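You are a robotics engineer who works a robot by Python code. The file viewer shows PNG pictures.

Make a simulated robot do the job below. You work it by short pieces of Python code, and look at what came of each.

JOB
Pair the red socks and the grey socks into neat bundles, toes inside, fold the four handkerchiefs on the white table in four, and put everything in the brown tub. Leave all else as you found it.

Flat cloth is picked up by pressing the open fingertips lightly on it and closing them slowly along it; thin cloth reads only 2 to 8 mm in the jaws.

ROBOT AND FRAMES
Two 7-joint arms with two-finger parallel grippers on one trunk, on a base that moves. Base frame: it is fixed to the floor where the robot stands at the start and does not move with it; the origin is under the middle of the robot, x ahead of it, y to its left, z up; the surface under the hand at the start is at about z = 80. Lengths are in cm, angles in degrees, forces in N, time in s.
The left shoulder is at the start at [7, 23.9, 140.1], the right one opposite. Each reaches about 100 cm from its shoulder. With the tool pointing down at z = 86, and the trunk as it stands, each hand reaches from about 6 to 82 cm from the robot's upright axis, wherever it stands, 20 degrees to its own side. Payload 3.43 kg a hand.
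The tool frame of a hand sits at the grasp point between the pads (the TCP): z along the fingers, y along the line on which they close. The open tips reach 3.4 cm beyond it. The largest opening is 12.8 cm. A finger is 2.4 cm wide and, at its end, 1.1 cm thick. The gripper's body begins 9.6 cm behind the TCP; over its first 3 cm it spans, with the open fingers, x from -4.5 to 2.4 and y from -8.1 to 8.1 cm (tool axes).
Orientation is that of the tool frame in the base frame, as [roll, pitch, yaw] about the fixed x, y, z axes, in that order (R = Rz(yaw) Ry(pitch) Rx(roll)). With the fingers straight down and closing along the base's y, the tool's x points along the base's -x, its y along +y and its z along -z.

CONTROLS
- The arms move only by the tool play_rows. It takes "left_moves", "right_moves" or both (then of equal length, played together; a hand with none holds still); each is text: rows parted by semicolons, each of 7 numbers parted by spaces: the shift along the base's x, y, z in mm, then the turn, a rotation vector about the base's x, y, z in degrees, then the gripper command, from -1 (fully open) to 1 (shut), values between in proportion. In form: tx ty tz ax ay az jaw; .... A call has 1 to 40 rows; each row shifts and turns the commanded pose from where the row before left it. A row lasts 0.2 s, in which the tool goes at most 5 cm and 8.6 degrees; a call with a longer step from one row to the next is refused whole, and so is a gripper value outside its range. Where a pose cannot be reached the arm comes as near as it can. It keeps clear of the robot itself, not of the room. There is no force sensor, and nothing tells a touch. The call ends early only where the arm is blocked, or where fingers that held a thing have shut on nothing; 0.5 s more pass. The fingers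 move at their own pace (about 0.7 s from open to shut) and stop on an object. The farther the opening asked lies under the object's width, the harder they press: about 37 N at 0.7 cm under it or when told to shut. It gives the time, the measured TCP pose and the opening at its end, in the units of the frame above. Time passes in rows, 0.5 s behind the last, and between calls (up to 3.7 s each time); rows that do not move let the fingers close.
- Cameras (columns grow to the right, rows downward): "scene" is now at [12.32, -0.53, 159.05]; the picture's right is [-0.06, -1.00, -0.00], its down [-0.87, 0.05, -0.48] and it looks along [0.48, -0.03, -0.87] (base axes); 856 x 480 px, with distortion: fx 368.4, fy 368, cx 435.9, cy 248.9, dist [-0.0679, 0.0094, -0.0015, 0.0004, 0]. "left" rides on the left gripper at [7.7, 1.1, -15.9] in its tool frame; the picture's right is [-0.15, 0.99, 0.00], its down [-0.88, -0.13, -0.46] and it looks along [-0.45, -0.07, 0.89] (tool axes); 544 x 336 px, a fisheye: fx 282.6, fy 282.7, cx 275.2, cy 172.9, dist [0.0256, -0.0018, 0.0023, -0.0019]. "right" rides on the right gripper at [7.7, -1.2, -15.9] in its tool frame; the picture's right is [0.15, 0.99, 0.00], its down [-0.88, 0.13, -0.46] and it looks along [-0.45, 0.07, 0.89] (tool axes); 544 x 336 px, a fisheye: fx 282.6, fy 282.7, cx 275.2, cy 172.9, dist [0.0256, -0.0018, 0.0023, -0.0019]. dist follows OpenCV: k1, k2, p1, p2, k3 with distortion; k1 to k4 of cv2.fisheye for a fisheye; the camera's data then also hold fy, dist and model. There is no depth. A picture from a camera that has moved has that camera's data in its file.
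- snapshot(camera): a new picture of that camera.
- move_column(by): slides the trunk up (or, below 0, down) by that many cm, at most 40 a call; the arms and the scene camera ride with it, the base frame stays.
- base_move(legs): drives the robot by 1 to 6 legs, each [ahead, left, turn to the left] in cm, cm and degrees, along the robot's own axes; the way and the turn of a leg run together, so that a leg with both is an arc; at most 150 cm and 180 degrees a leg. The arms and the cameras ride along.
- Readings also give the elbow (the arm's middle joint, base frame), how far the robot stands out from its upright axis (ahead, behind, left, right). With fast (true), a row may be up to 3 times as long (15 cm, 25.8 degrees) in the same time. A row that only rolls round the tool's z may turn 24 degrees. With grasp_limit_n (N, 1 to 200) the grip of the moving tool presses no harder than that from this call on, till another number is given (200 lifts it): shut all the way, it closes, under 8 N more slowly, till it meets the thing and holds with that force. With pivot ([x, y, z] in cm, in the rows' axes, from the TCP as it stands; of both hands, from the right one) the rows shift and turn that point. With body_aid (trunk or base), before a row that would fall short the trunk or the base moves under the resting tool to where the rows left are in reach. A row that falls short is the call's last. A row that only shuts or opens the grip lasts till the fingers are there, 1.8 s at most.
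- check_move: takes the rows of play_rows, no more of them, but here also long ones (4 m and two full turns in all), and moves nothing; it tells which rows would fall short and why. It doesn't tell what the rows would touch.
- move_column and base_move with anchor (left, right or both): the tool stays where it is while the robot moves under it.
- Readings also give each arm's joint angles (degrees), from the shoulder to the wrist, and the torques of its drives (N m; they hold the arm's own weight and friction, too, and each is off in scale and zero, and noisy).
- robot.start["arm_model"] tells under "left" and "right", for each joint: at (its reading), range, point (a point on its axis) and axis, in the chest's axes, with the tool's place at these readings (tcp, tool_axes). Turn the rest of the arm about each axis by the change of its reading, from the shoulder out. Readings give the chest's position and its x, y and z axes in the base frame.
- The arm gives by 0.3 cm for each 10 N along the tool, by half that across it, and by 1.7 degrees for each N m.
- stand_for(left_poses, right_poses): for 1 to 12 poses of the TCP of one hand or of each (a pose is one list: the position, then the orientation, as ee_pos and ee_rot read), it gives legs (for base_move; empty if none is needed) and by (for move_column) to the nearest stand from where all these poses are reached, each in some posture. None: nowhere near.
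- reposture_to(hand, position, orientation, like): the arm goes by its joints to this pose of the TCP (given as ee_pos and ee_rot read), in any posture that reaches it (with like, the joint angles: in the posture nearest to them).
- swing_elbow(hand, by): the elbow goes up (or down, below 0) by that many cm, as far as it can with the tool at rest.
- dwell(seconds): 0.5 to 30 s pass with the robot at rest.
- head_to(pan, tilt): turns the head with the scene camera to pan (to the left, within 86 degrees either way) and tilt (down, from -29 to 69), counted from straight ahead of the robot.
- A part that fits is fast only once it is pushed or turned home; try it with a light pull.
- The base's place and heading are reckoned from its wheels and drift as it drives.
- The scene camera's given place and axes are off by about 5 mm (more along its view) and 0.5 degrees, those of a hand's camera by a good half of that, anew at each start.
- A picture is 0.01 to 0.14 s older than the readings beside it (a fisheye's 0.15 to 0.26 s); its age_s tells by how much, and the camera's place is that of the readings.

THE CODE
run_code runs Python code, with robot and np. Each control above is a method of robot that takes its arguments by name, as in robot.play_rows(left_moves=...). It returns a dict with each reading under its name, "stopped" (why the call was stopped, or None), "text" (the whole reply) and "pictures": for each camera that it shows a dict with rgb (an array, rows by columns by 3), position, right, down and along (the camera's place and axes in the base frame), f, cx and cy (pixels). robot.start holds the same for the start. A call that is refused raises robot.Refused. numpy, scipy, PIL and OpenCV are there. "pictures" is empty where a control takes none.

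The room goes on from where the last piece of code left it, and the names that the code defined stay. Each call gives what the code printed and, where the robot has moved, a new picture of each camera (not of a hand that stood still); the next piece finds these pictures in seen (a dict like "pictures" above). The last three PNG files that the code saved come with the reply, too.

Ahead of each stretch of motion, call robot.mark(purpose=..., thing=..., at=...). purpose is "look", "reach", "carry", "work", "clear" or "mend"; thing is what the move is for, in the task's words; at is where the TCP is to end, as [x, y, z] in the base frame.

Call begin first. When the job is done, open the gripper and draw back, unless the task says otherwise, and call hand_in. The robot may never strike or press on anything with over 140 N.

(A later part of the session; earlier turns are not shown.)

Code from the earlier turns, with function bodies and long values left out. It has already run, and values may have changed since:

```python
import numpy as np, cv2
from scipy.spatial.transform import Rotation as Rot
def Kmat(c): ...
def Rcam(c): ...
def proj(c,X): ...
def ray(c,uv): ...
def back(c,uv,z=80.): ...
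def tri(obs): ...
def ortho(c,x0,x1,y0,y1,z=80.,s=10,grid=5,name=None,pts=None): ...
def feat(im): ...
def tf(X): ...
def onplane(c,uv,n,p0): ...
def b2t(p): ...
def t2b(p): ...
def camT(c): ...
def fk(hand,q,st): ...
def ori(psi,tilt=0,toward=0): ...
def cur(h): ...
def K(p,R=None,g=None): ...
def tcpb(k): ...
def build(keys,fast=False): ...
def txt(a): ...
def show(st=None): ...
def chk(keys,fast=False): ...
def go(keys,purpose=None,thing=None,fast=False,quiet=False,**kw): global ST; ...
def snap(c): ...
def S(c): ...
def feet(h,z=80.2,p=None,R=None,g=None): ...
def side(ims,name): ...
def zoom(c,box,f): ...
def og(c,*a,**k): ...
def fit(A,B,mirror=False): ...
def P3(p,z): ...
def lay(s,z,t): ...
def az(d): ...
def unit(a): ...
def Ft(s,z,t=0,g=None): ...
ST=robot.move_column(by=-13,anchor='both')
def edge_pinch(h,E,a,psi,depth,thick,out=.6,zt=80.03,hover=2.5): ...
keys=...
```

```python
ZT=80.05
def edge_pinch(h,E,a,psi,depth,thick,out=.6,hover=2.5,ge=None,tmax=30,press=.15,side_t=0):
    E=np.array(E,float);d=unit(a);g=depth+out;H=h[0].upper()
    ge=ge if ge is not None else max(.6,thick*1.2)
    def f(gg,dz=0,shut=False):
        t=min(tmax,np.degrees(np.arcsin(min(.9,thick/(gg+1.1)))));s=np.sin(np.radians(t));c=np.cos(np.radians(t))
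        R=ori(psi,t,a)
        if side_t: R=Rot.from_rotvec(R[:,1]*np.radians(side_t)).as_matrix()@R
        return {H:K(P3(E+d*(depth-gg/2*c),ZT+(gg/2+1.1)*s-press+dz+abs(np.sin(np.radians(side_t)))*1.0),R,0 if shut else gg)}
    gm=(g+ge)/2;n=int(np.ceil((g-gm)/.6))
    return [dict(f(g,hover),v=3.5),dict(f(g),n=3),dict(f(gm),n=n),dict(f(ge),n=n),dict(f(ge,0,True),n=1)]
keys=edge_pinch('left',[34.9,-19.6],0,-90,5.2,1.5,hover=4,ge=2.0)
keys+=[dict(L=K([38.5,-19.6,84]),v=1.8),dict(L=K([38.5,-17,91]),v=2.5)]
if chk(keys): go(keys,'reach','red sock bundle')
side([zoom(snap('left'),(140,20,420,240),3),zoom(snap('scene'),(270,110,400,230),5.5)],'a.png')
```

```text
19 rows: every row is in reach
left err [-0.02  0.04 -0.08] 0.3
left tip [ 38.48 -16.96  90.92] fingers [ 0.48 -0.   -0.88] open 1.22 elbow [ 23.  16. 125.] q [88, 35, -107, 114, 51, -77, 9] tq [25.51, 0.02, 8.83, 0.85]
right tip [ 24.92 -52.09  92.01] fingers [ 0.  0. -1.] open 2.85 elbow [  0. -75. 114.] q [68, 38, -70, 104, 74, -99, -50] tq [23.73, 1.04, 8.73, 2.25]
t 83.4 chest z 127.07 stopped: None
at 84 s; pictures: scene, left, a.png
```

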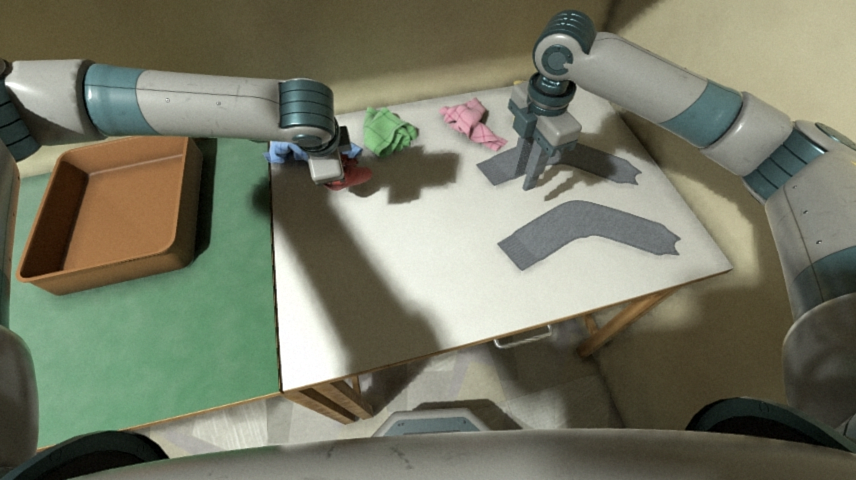

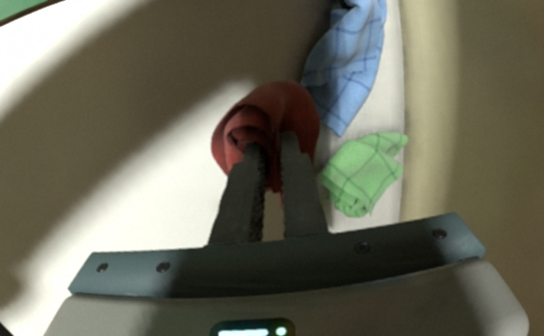

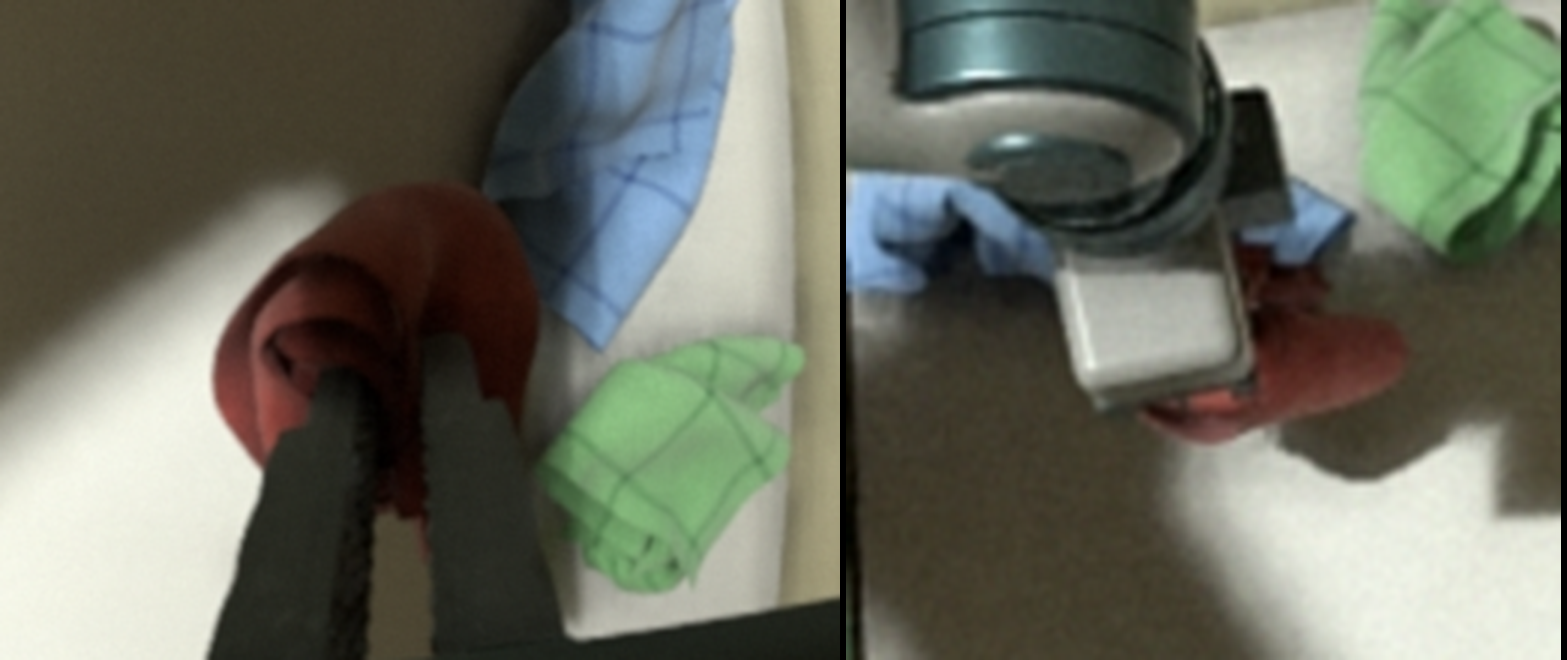

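```python
sc=S('scene')
for z in(87.5,88.5): print(z,np.round(back(sc,[[186,128],[62,152],[18,275],[175,250]],z),1).tolist())
keys=[dict(L=K([42,-5,97]),v=4),dict(L=K([53,20,98],ori(-90,30,0)),v=4.3),dict(L=K([55.5,25.5,90],ori(-90,33,0)),v=3),
      dict(L=K([55.3,25.5,86],ori(-90,38,0)),v=2),dict(L=K([54,25.5,82.8],ori(-90,42,0)),v=1.5)]
if chk(keys): go(keys,'carry','red sock bundle')
side([zoom(snap('left'),(120,20,420,240),3),zoom(snap('scene'),(60,110,220,230),4.5)],'a.png')
```

```text
87.5 [[64.6, 17.4, 87.5], [65.2, 47.5, 87.5], [31.2, 47.3, 87.5], [28.9, 16.1, 87.5]]
88.5 [[63.2, 16.7, 88.5], [63.8, 46.3, 88.5], [30.3, 46.1, 88.5], [28.1, 15.4, 88.5]]
20 rows: every row is in reach
left err [-0.04  0.02  0.03] 0.3
left tip [53.96 25.52 82.83] fingers [ 0.67  0.   -0.75] open 1.22 elbow [  8.  35. 121.] q [74, 67, -106, 80, 46, -26, -30] tq [16.68, 4.98, 8.02, -0.69]
right tip [ 24.92 -51.97  92.03] fingers [ 0.  0. -1.] open 2.85 elbow [  0. -75. 114.] q [68, 38, -70, 104, 74, -99, -50] tq [24.11, 1.46, 8.82, 2.37]
t 91.4 chest z 127.11 stopped: None
at 92 s; pictures: scene, left, a.png
```

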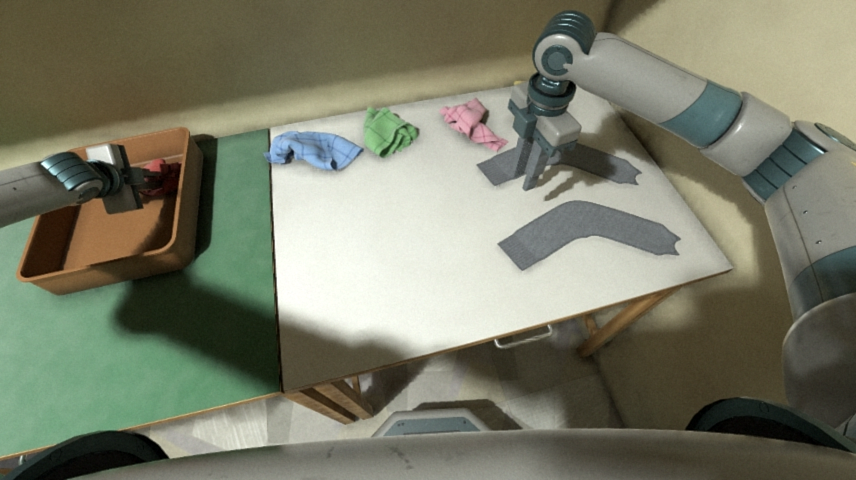

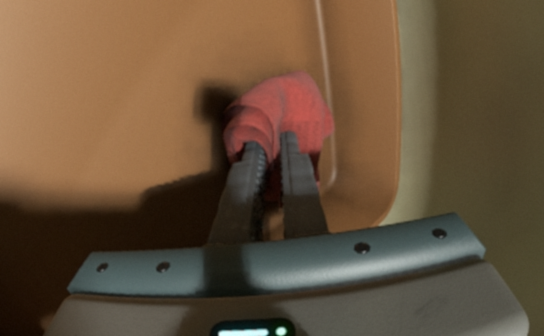

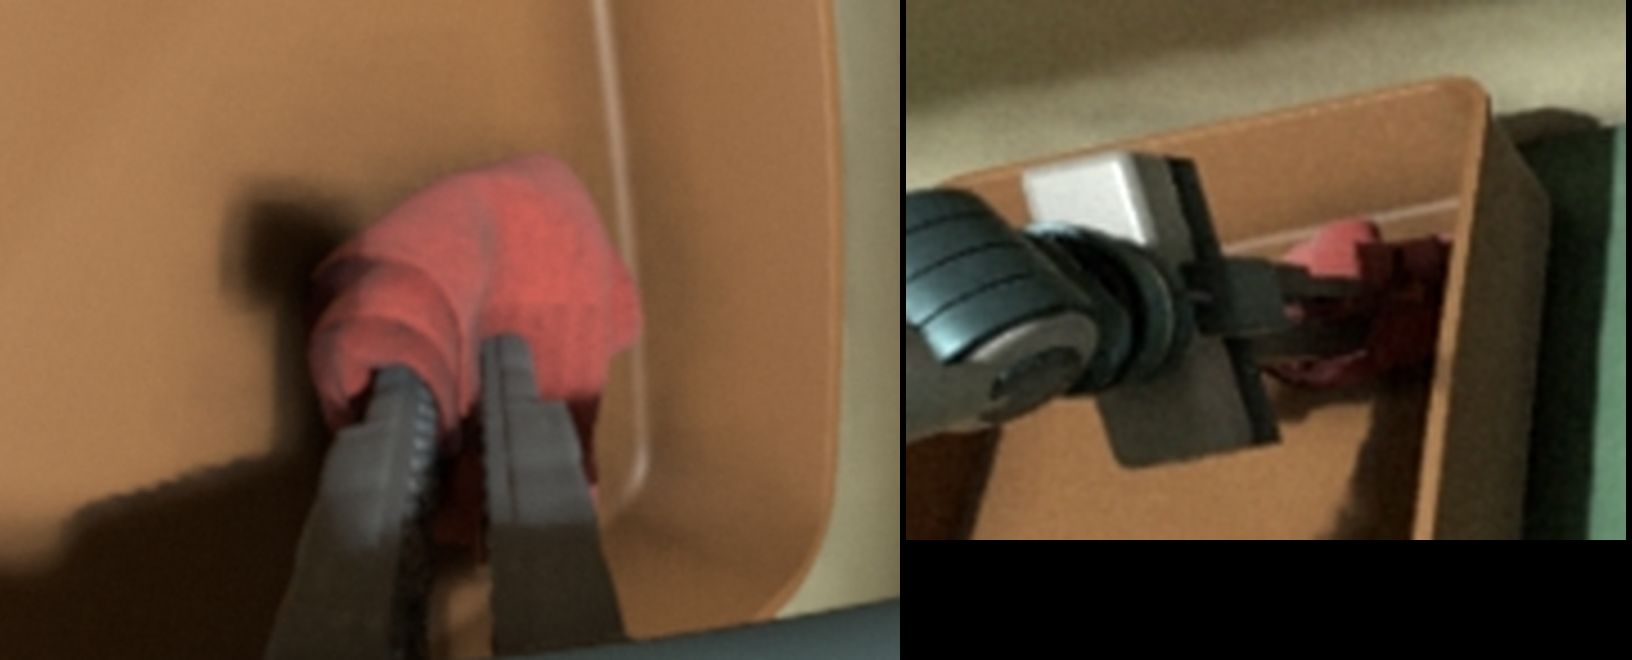

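```python
keys=[dict(L=K([54.4,25.5,83.1],None,3.0),n=2),dict(L=K([50,25.5,84.5]),v=1.3),dict(L=K([47,22,93],ori(-90,30,0)),v=3),dict(L=K([42,-8,96],ori(-90,10,0),3.6),v=4.3)]
if chk(keys): go(keys,'clear','red sock bundle')
side([zoom(snap('scene'),(60,110,220,230),6)],'a.png')
```

```text
18 rows: every row is in reach
left err [ 0.07 -0.05  0.03] 0.4
left tip [42.07 -8.05 96.03] fingers [ 0.18 -0.   -0.98] open 3.63 elbow [ 20.  21. 128.] q [94, 43, -102, 98, 82, -76, -22] tq [24.83, -1.32, 9.37, -0.59]
right tip [ 24.9  -52.05  92.02] fingers [ 0.  0. -1.] open 2.85 elbow [  1. -76. 114.] q [68, 38, -70, 104, 74, -100, -50] tq [23.77, 1.27, 8.73, 2.27]
t 101.1 chest z 126.64 stopped: None
at 101 s; pictures: scene, left, a.png
```

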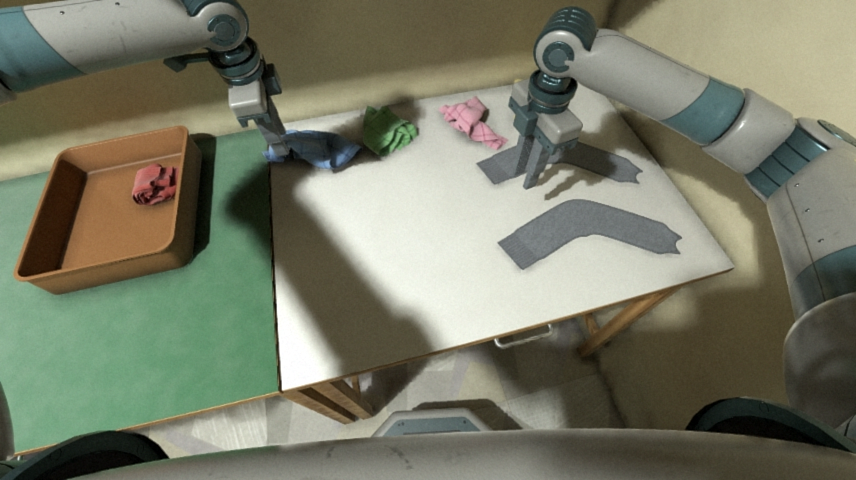

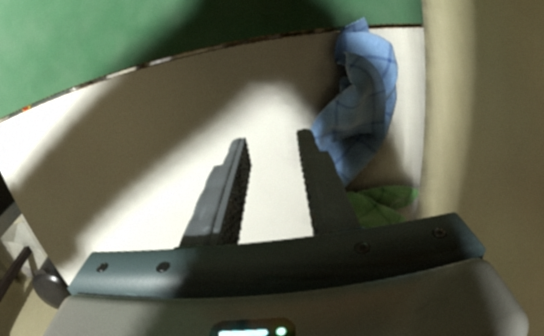

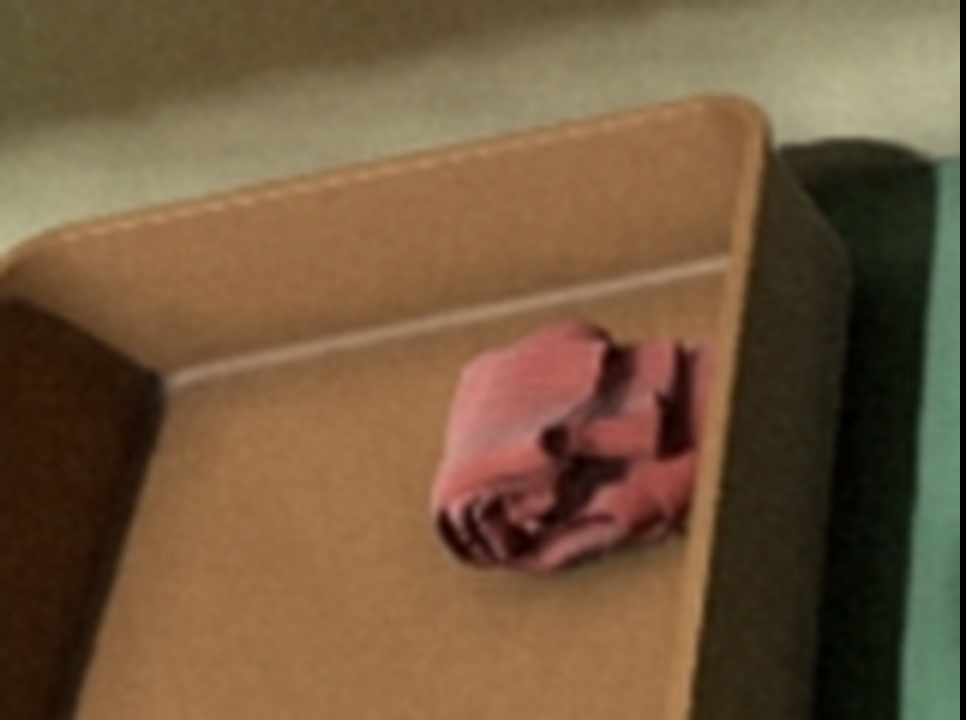

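```python
sc=S('scene')
def sori(psi,st):
    "closing axis level; fingers lean by st away from the camera's side (negative: toward it)"
    return ori(psi,abs(st),psi if st>=0 else psi+180)
keys=[dict(L=K([25,-35,88],ori(-78)),R=K([29,-72,89],sori(86,-12),3.6),v=4.3),dict(L=K([15.9,-49.9,83],ori(-72)),R=K([30.5,-80.5,85],sori(80,-15)),v=4)]
if chk(keys): go(keys,'reach','near grey sock')
side([og(snap('left'),5,27,-60,-38,z=80.2,s=30,pts=feet('left')),og(snap('right'),20,42,-95,-70,z=80.2,s=30,pts=feet('right'))],'a.png')
```

```text
13 rows: every row is in reach
left err [ 0.03 -0.03 -0.04] 0.2
right err [ 0.01 -0.01 -0.05] 0.4
left tip [ 15.93 -49.93  82.96] fingers [-0.  0. -1.] open 3.63 elbow [ 20. -17. 118.] q [78, -10, -102, 80, 80, -79, 31] tq [24.31, -2.85, 8.1, 0.95]
right tip [ 30.51 -80.51  84.95] fingers [-0.04 -0.25 -0.97] open 3.45 elbow [ -2. -78. 115.] q [68, 43, -74, 70, 61, -91, -67] tq [25.09, 4.47, 8.18, 2.15]
t 104.9 chest z 126.57 stopped: None
at 105 s; pictures: scene, right, left, a.png
```

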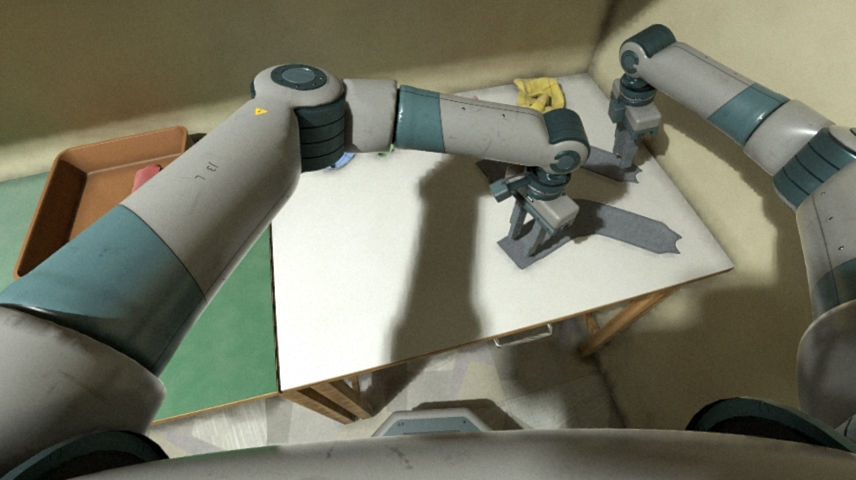

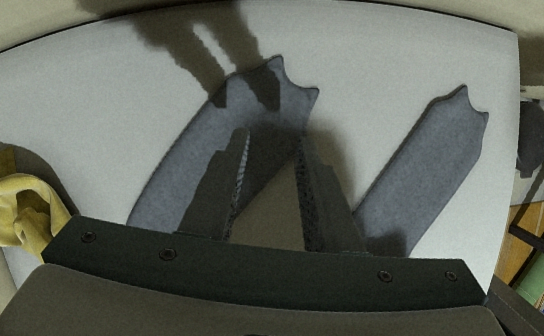

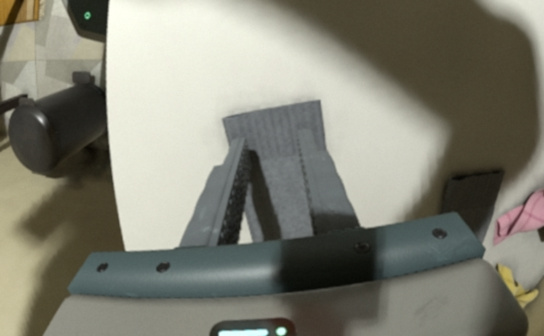

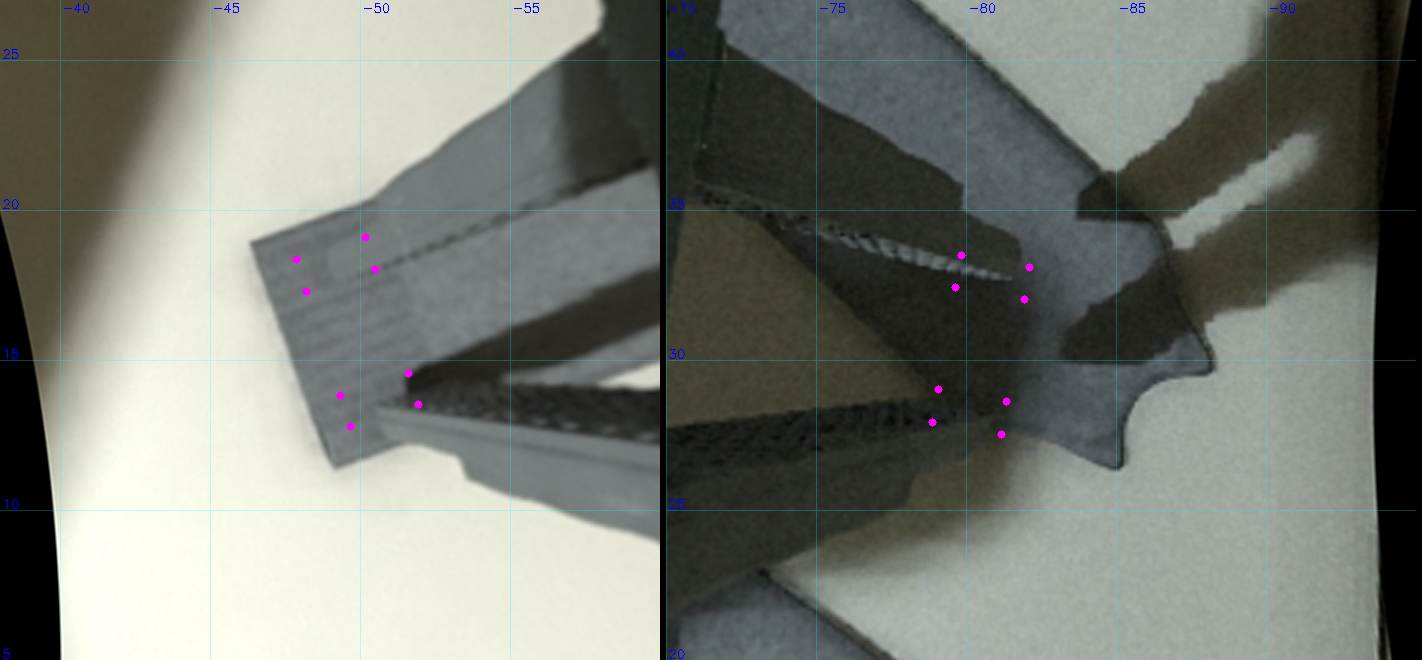

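```python
def top_pinch(specs,g=3.6):
    "specs: {'L':(uv,R,z)}; press lightly, close slowly"
    a={H:K(P3(p,z+1.2),R,g) for H,(p,R,z) in specs.items()}
    b={H:K(P3(p,z),R,g) for H,(p,R,z) in specs.items()}
    c={H:K(None,None,0) for H in specs}
    return [dict(a,v=2.5),dict(b,n=2),dict(c,n=int(np.ceil(g/.6))),dict(n=1)]
go(top_pinch({'L':([15.9,-49.9],ori(-72),80.05)}),'reach','near grey sock',quiet=True)
print(ST['left_opening'])
if ST['left_opening']>.15:
    keys=[dict(L=K([16.3,-47,81]),v=1.5),dict(L=K([20,-26,81],ori(-82)),v=3),dict(L=K([20.5,-23,80.2],ori(-83)),v=1.5)]
    go(keys,'carry','near grey sock',quiet=True)
    go([dict(L=K(None,g=3.6),n=5),dict(L=K([21,-23,84]),v=2),dict(L=K([30,-30,90]),v=4)],'clear','near grey sock')
side([og(snap('scene'),0,50,-92,-12,s=16,z=80.2)],'a.png')
```

```text
0.37
left err [ 0.01  0.11 -0.15] 0.5
left tip [ 30.01 -29.89  89.85] fingers [-0.01  0.   -1.  ] open 3.59 elbow [ 25.   3. 125.] q [88, 18, -102, 94, 88, -78, 4] tq [28.2, 0.25, 7.96, -0.16]
right tip [ 30.5  -80.5   84.95] fingers [-0.04 -0.25 -0.97] open 3.45 elbow [ -2. -78. 115.] q [68, 43, -73, 70, 61, -91, -67] tq [26.05, 4.16, 7.73, 2.13]
t 114.3 chest z 126.63 stopped: None
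at 114 s; pictures: scene, left, a.png
```

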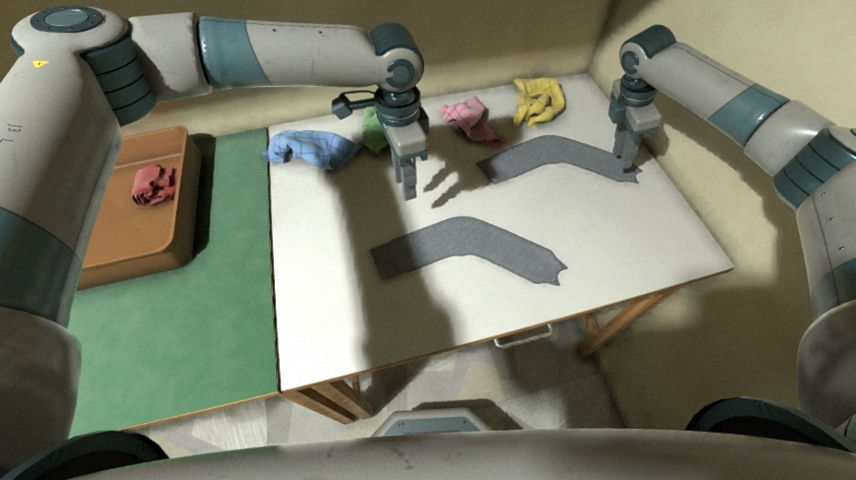

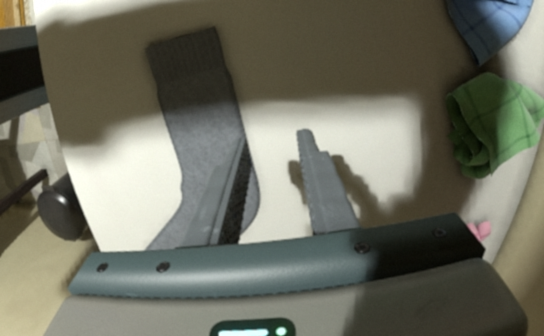

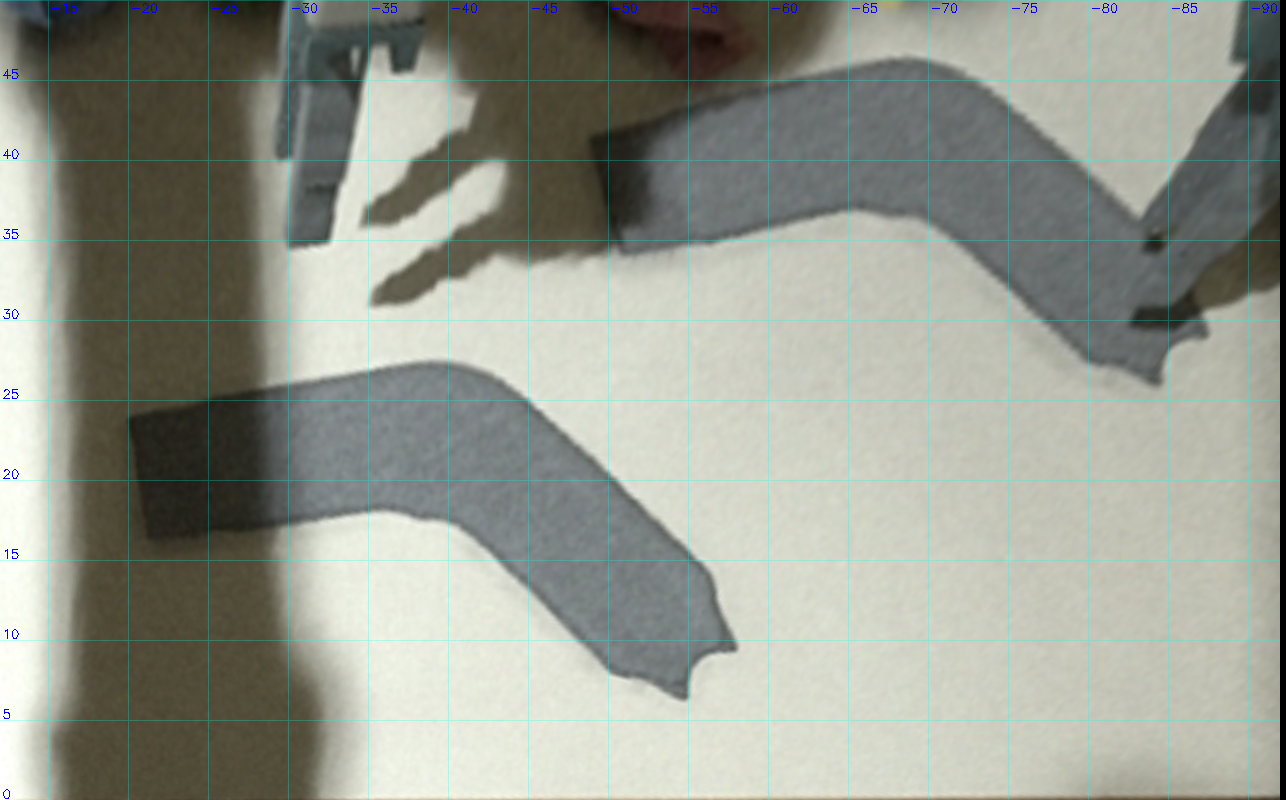

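```python
fg=fit([[41.6,-48.9],[34.2,-50.8],[29.2,-87.5],[26,-84.5]],[[23.9,-20],[16.3,-21.2],[9.4,-58],[6.3,-54.8]])
gl=np.array([38.5,-52.4]);gr=np.array([31.2,-82.6])
keys=top_pinch({'L':(gl,sori(-80,20),80.4),'R':(gr,sori(72,-15),80.3)})
keys=[dict(L=K([36,-47,86],sori(-80,17)),v=4)]+keys
if chk(keys): go(keys,'reach','far grey sock')
print(fg(gl),fg(gr),fg([46.4,-68.7]))
```

```text
fit residual [[-0.1, 0.0], [0.0, -0.3], [-0.0, 0.1], [0.1, 0.1]]
17 rows: every row is in reach
left err [ 0.02 -0.13  0.18] 0.6
right err [0.06 0.02 0.22] 0.5
left tip [ 38.52 -52.53  80.58] fingers [ 0.07 -0.34 -0.94] open 0.3 elbow [ 20. -15. 114.] q [74, -6, -95, 47, 85, -57, -16] tq [26.45, -4.17, 4.34, 0.61]
right tip [ 31.26 -82.58  80.52] fingers [-0.08 -0.25 -0.97] open 0.18 elbow [ -0. -76. 113.] q [66, 39, -73, 58, 59, -87, -64] tq [23.63, 4.14, 5.9, 2.15]
t 118.7 chest z 126.56 stopped: None
[ 20.53862487 -23.30108709] [ 11.65047599 -53.07239559] [ 27.56485026 -39.99636058]
at 119 s; pictures: scene, right, left
```

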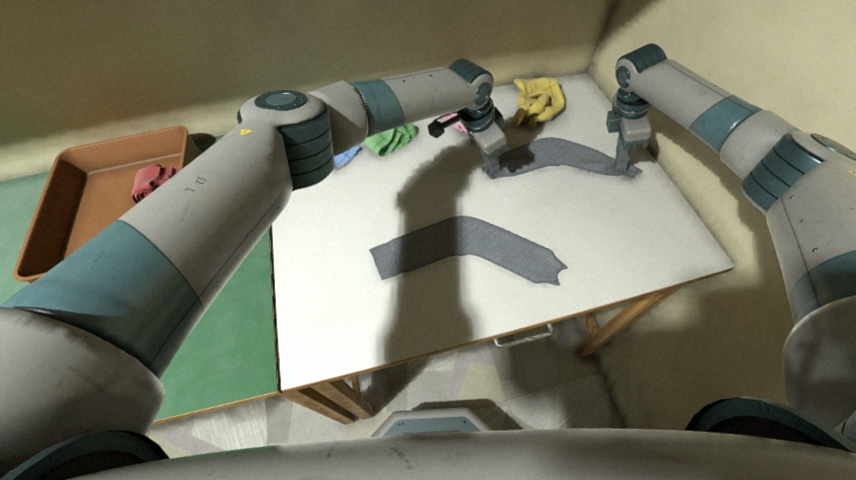

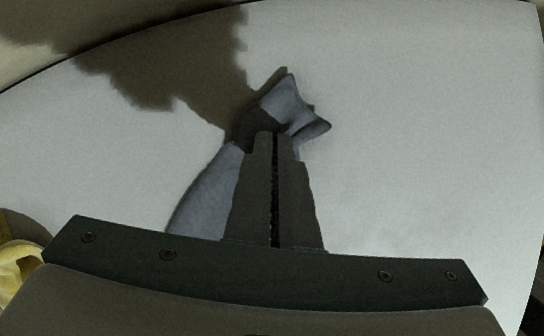

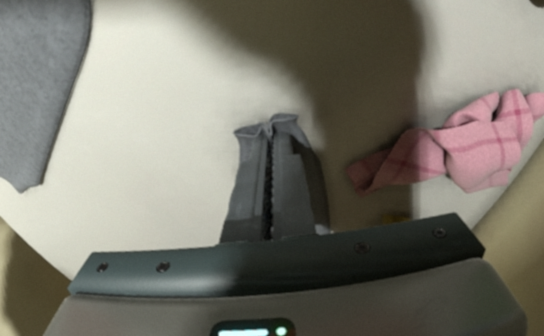

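```python
tl=fg(gl);tr=fg(gr);ch=(tr-tl)/np.linalg.norm(tr-tl);nn=np.array([-ch[1],ch[0]]);a=az(nn);n3=np.r_[nn,0]
hang=(fg([46.4,-68.7])-tl)@nn;print(a,hang)
keys=[dict(L=K([38.5,-52,85]),R=K([31.2,-82.1,85]),v=2),dict(L=K([37,-46,93],sori(-81,15)),R=K([29.5,-76,93],sori(71,-15)),v=2.5),
      dict(L=K(P3(tl+nn*hang,93.5),sori(-83,10)),R=K(P3(tr+nn*hang,93.5),sori(69,-8)),v=3)]
if chk(keys): go(keys,'carry','far grey sock')
side([zoom(snap('scene'),(350,140,600,300),5)],'a.png')
```

```text
-16.622861683114106 11.508617945290373
15 rows: every row is in reach
left err [-0.01  0.12 -0.17] 0.6
right err [-0.06  0.   -0.18] 0.4
left tip [ 31.55 -26.48  93.33] fingers [ 0.01 -0.17 -0.98] open 0.3 elbow [ 24.  11. 125.] q [88, 29, -98, 101, 87, -72, 1] tq [27.62, -0.38, 9.45, -0.06]
right tip [ 22.62 -56.36  93.32] fingers [-0.05 -0.13 -0.99] open 0.18 elbow [  0. -77. 119.] q [76, 41, -81, 106, 78, -101, -17] tq [23.49, 1.06, 9.42, 1.58]
t 122.6 chest z 126.63 stopped: None
at 123 s; pictures: scene, right, left, a.png
```

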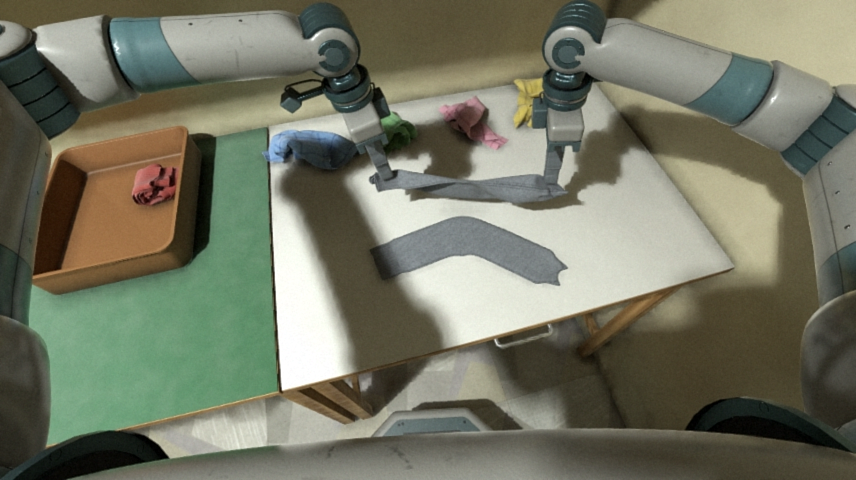

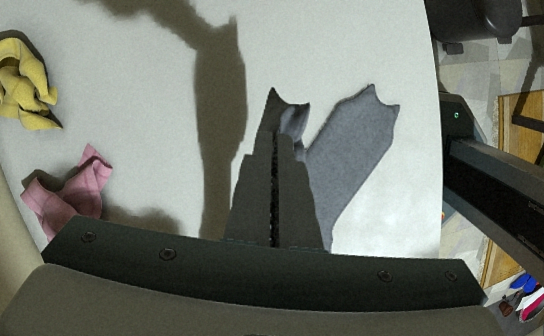

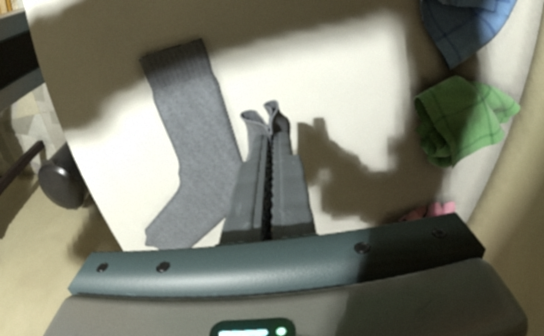

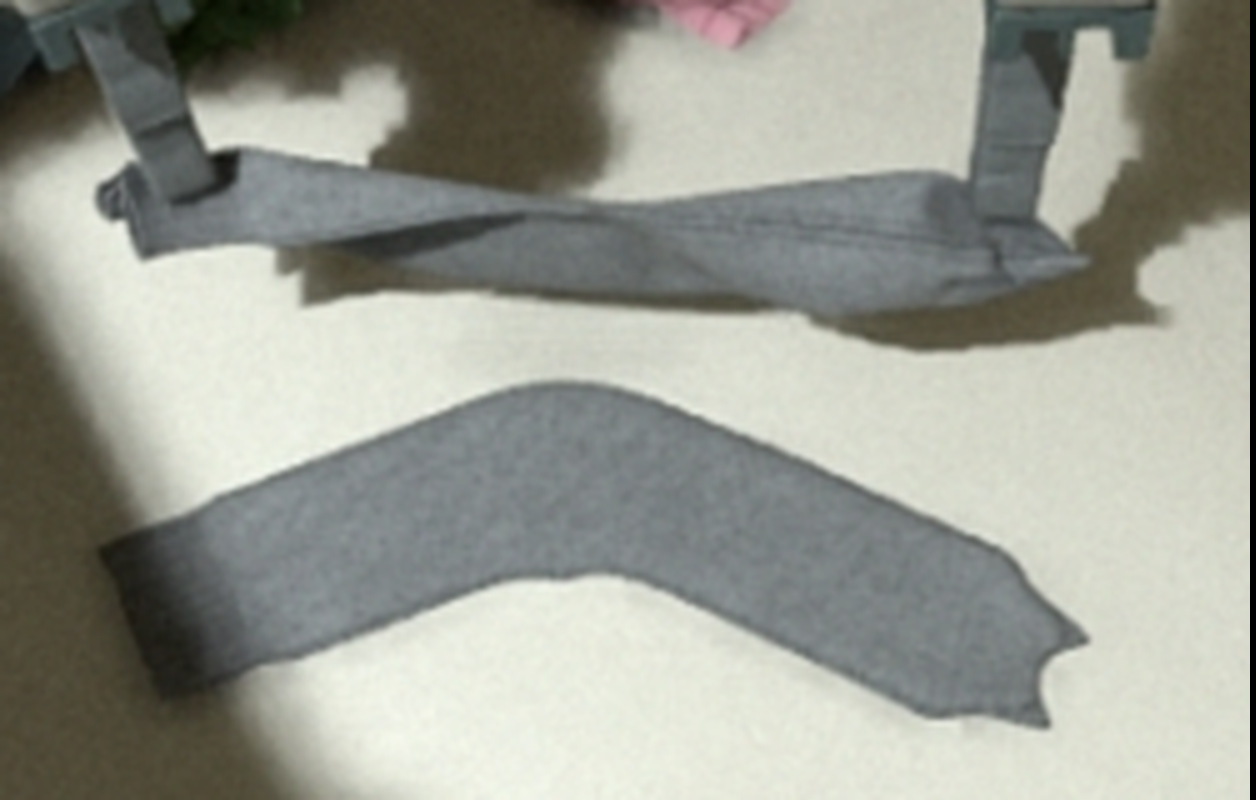

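```python
def lay(s,z,t=0):
    return dict(L=K(P3(tl+nn*(hang-s),z),sori(-83,10+t)),R=K(P3(tr+nn*(hang-s),z),sori(69,-8-t*.7)),v=1.8)
keys=[lay(3,88.8,1),lay(7,85,3),lay(9.4,82.3,4),dict(lay(9.9,80.8,5),n=2)]
if chk(keys): go(keys,'carry','far grey sock')
side([og(snap('scene'),0,35,-65,-15,s=24,z=80.4)],'a.png')
```

```text
11 rows: every row is in reach
left err [-0.04  0.02  0.05] 0.5
right err [0.02 0.03 0.01] 0.2
left tip [ 22.04 -23.75  80.85] fingers [ 0.04 -0.26 -0.96] open 0.3 elbow [ 21.  16. 117.] q [75, 35, -104, 116, 64, -61, 16] tq [21.35, 0.82, 6.76, 2.14]
right tip [ 13.22 -53.5   80.81] fingers [-0.07 -0.18 -0.98] open 0.18 elbow [ -3. -77. 112.] q [64, 42, -88, 117, 64, -97, -5] tq [19.74, 2.24, 7.52, 2.68]
t 126.0 chest z 126.66 stopped: None
at 126 s; pictures: scene, right, left, a.png
```

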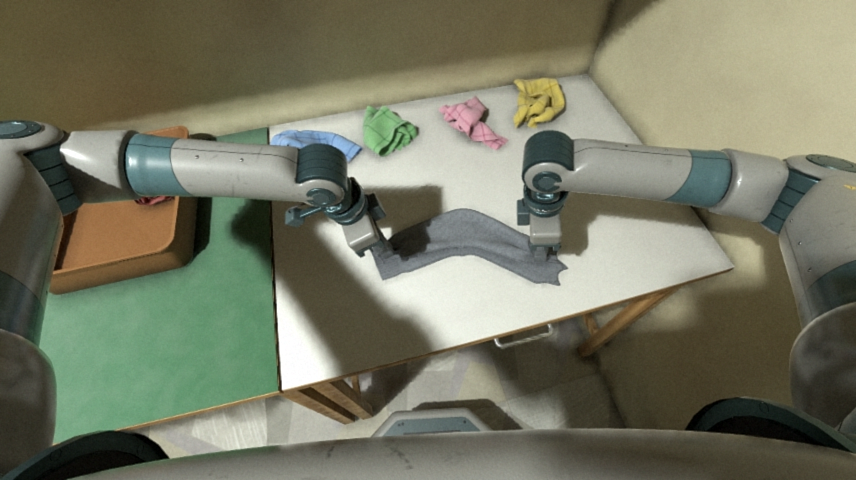

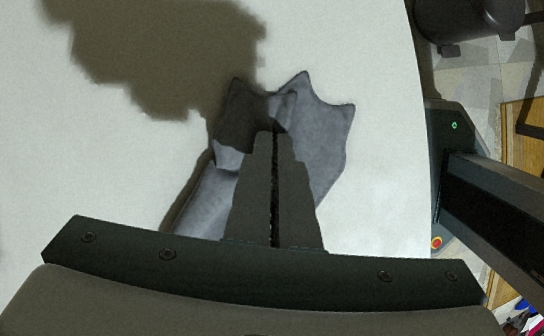

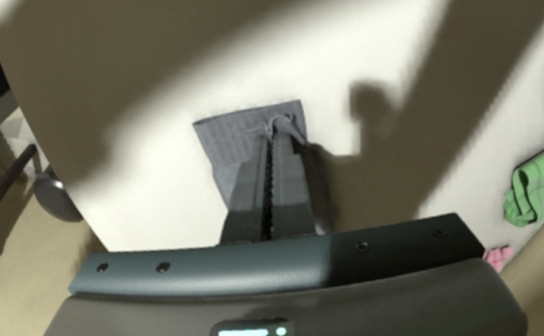

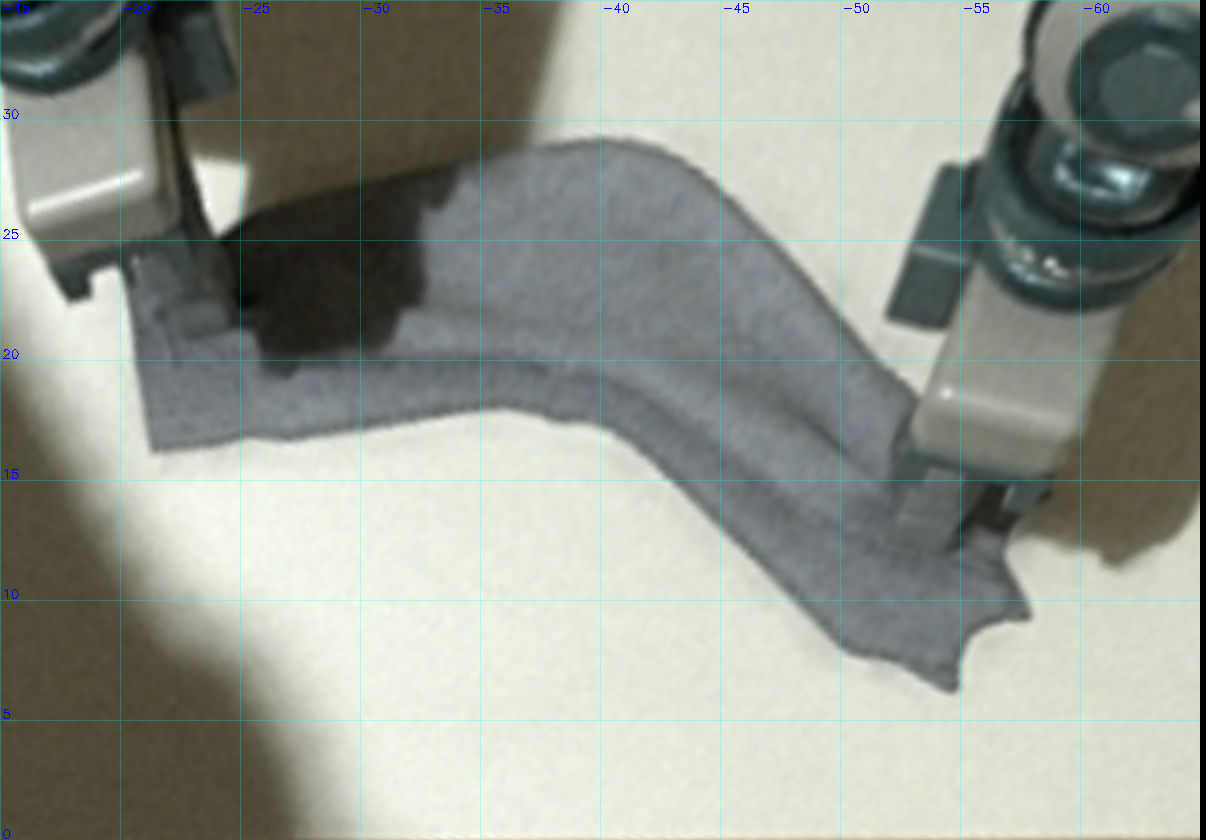

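```python
k1=lay(11.1,81.1,5);k2=lay(11.2,80.65,5);k3=lay(11.8,80.65,5)
k3['L']=K(k3['L'][0],k3['L'][1],3.6);k3['R']=K(k3['R'][0],k3['R'][1],3.6);k3['n']=5
go([k1,k2,k3],'carry','far grey sock',quiet=True)
keys=[lay(11.8,83.5,5),dict(L=K([22,-14,88],ori(-40),4),R=K([8,-58,86],ori(125),4.5),v=3)]
go(keys,'clear','grey socks')
side([og(snap('scene'),0,35,-65,-15,s=20,z=80.4),og(snap('right'),0,25,-65,-45,s=24,z=80.4)],'a.png')
```

```text
left err [-0.04  0.01 -0.18] 0.4
right err [ 0.01 -0.07 -0.01] 0.4
left tip [ 21.96 -13.99  87.82] fingers [-0.01  0.   -1.  ] open 3.93 elbow [ 21.  19. 122.] q [82, 40, -100, 121, 77, -80, 54] tq [21.95, 1.23, 8.52, 1.5]
right tip [  8.01 -58.07  85.99] fingers [-0.   -0.01 -1.  ] open 4.46 elbow [-12. -85. 118.] q [69, 60, -89, 129, 71, -84, -66] tq [16.8, 4.05, 7.45, 2.93]
t 130.4 chest z 126.62 stopped: None
at 130 s; pictures: scene, right, left, a.png
```

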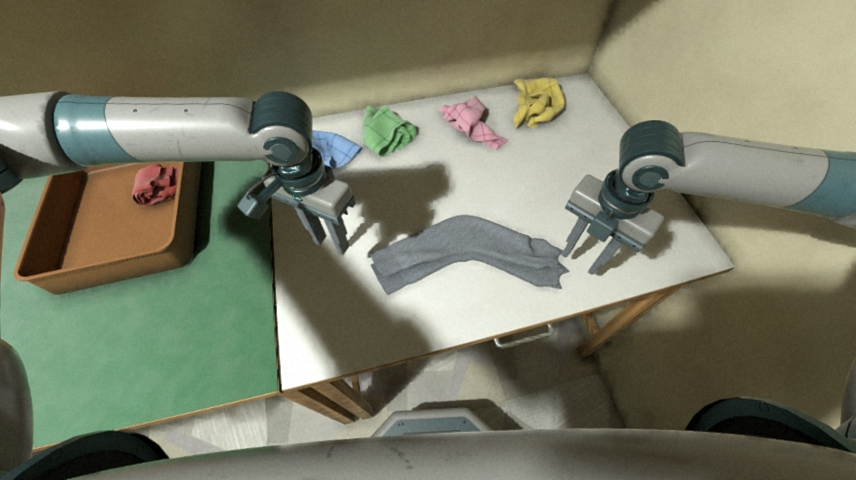

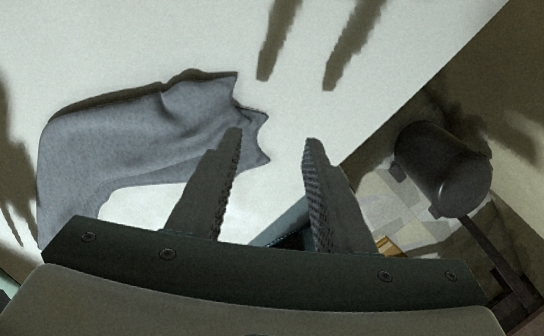

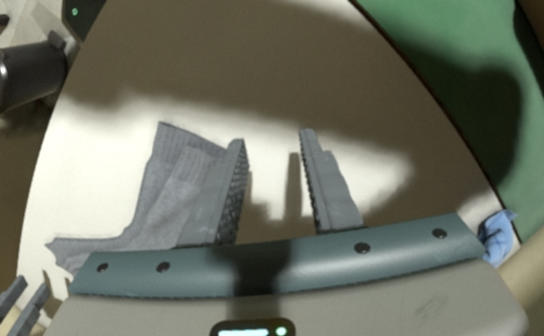

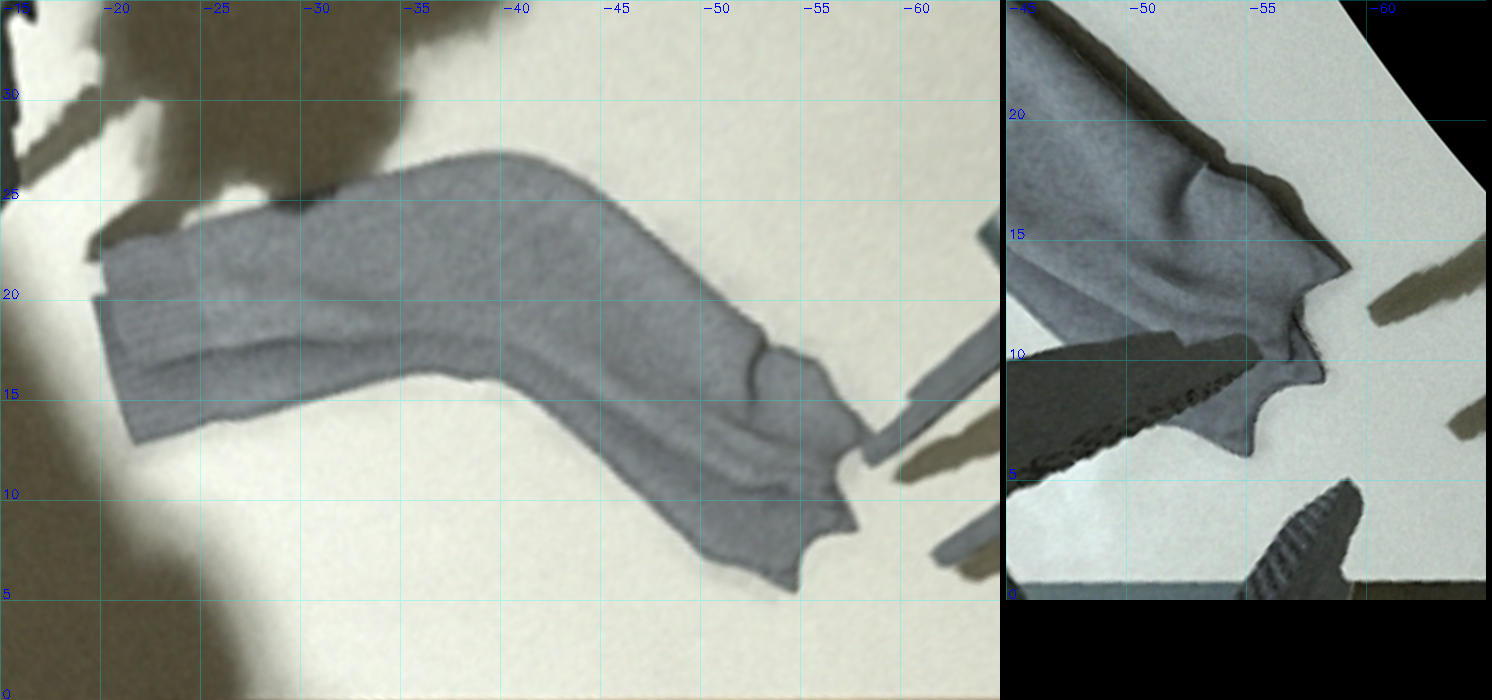

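```python
robot.mark(purpose="reach",thing="toes of the grey socks",at=ST['right_ee_pos'])
ST=robot.swing_elbow(hand='right',by=-12);show();print(ST['stands out'])
keys=edge_pinch('right',[9.0,-58.0],42,132,5.0,.4,out=.3,hover=2.5,tmax=11)
if chk(keys): go(keys,'reach','toes of the grey socks')
side([zoom(snap('right'),(100,20,420,240),3.5)],'a.png')
```

```text
left tip [ 21.94 -13.98  87.82] fingers [-0.01  0.   -1.  ] open 3.93 elbow [ 21.  19. 122.] q [82, 40, -100, 121, 77, -80, 54] tq [21.92, 0.39, 7.71, 0.82]
right tip [  8.01 -58.08  85.99] fingers [-0. -0. -1.] open 4.46 elbow [-16. -81. 106.] q [38, 53, -49, 129, 65, -104, -75] tq [15.02, 8.7, 7.21, 3.77]
t 132.2 chest z 126.67 stopped: None
[54.0, 30.0, 57.0, 65.0]
14 rows: every row is in reach
right err [0.01 0.06 0.21] 0.3
left tip [ 21.94 -13.97  87.82] fingers [-0.01  0.   -1.  ] open 3.93 elbow [ 21.  19. 122.] q [82, 40, -100, 121, 77, -80, 54] tq [22.66, 1.21, 8.37, 1.85]
right tip [ 12.51 -54.79  80.37] fingers [ 0.14  0.13 -0.98] open 0.32 elbow [-17. -81. 105.] q [35, 53, -54, 124, 57, -86, -85] tq [12.54, 9.02, 5.59, 3.74]
t 135.5 chest z 126.61 stopped: None
at 136 s; pictures: scene, right, a.png
```

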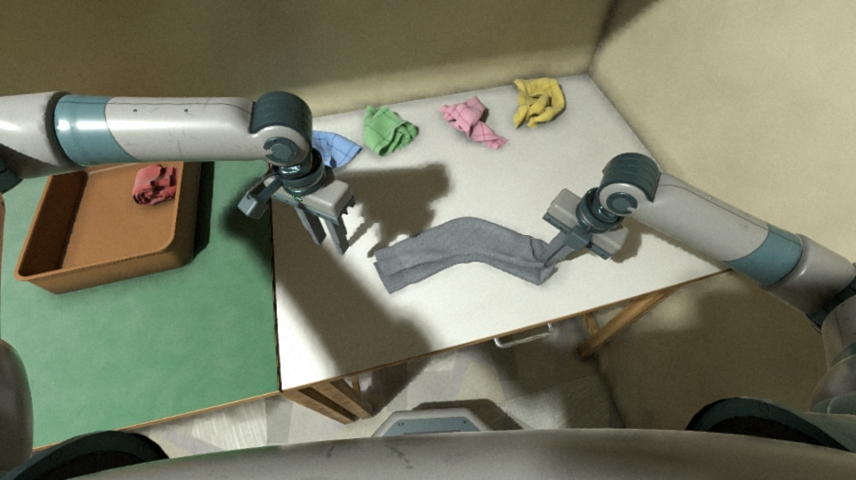

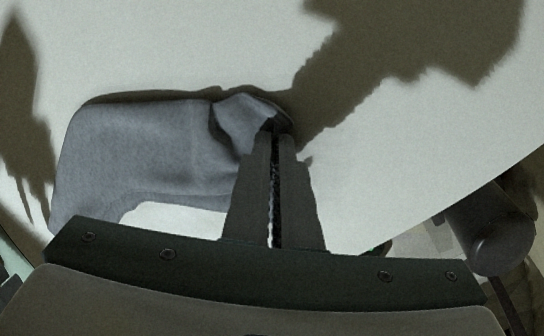

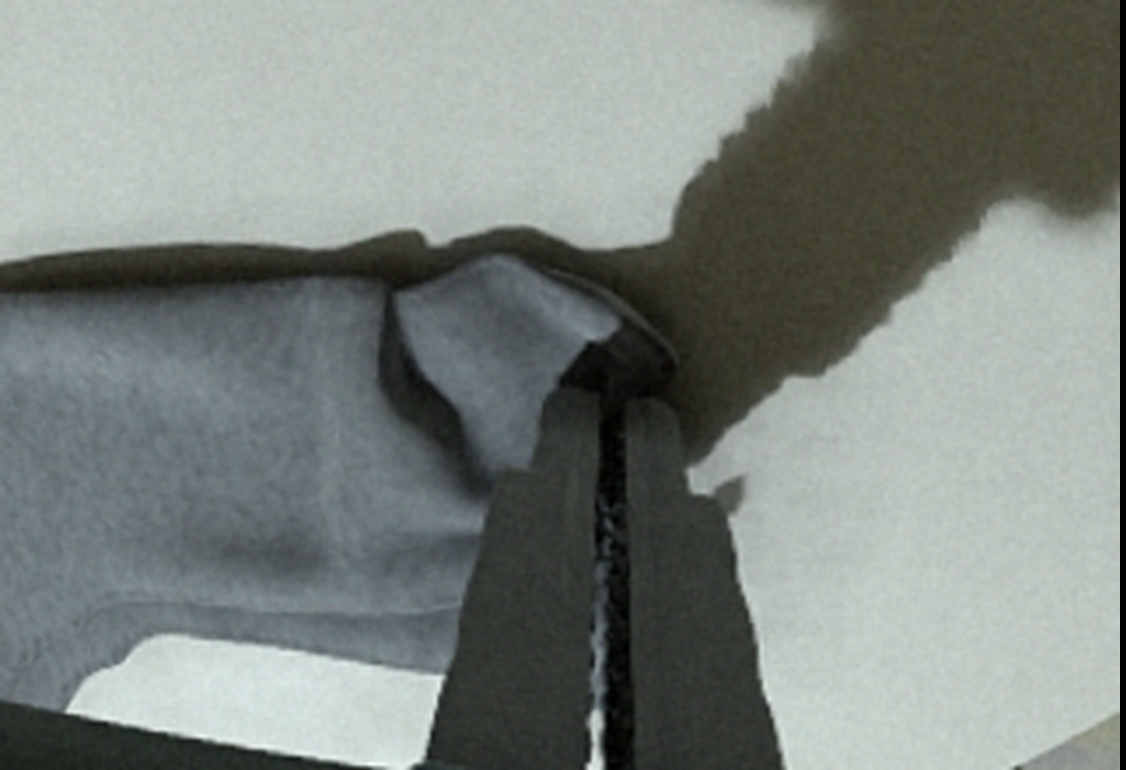

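```python
keys=[dict(R=K([13.3,-53.7,83.5],ori(134,7,44)),v=1.8),dict(R=K([15.6,-50.3,87],ori(138,0,48)),v=1.8)]
go(keys,'work','grey socks')
side([zoom(snap('right'),(140,20,420,240),3),zoom(snap('scene'),(440,190,600,310),5)],'a.png')
```

```text
right err [-0.03  0.01 -0.21] 0.2
left tip [ 21.93 -13.97  87.83] fingers [-0.01  0.   -1.  ] open 3.93 elbow [ 21.  19. 122.] q [82, 40, -100, 121, 77, -80, 54] tq [21.93, 1.29, 8.17, 1.15]
right tip [ 15.57 -50.29  86.79] fingers [-0.  0. -1.] open 0.28 elbow [ -5. -77. 108.] q [54, 41, -64, 120, 67, -103, -80] tq [20.46, 3.5, 7.47, 3.26]
t 137.1 chest z 126.69 stopped: None
at 137 s; pictures: scene, right, a.png
```

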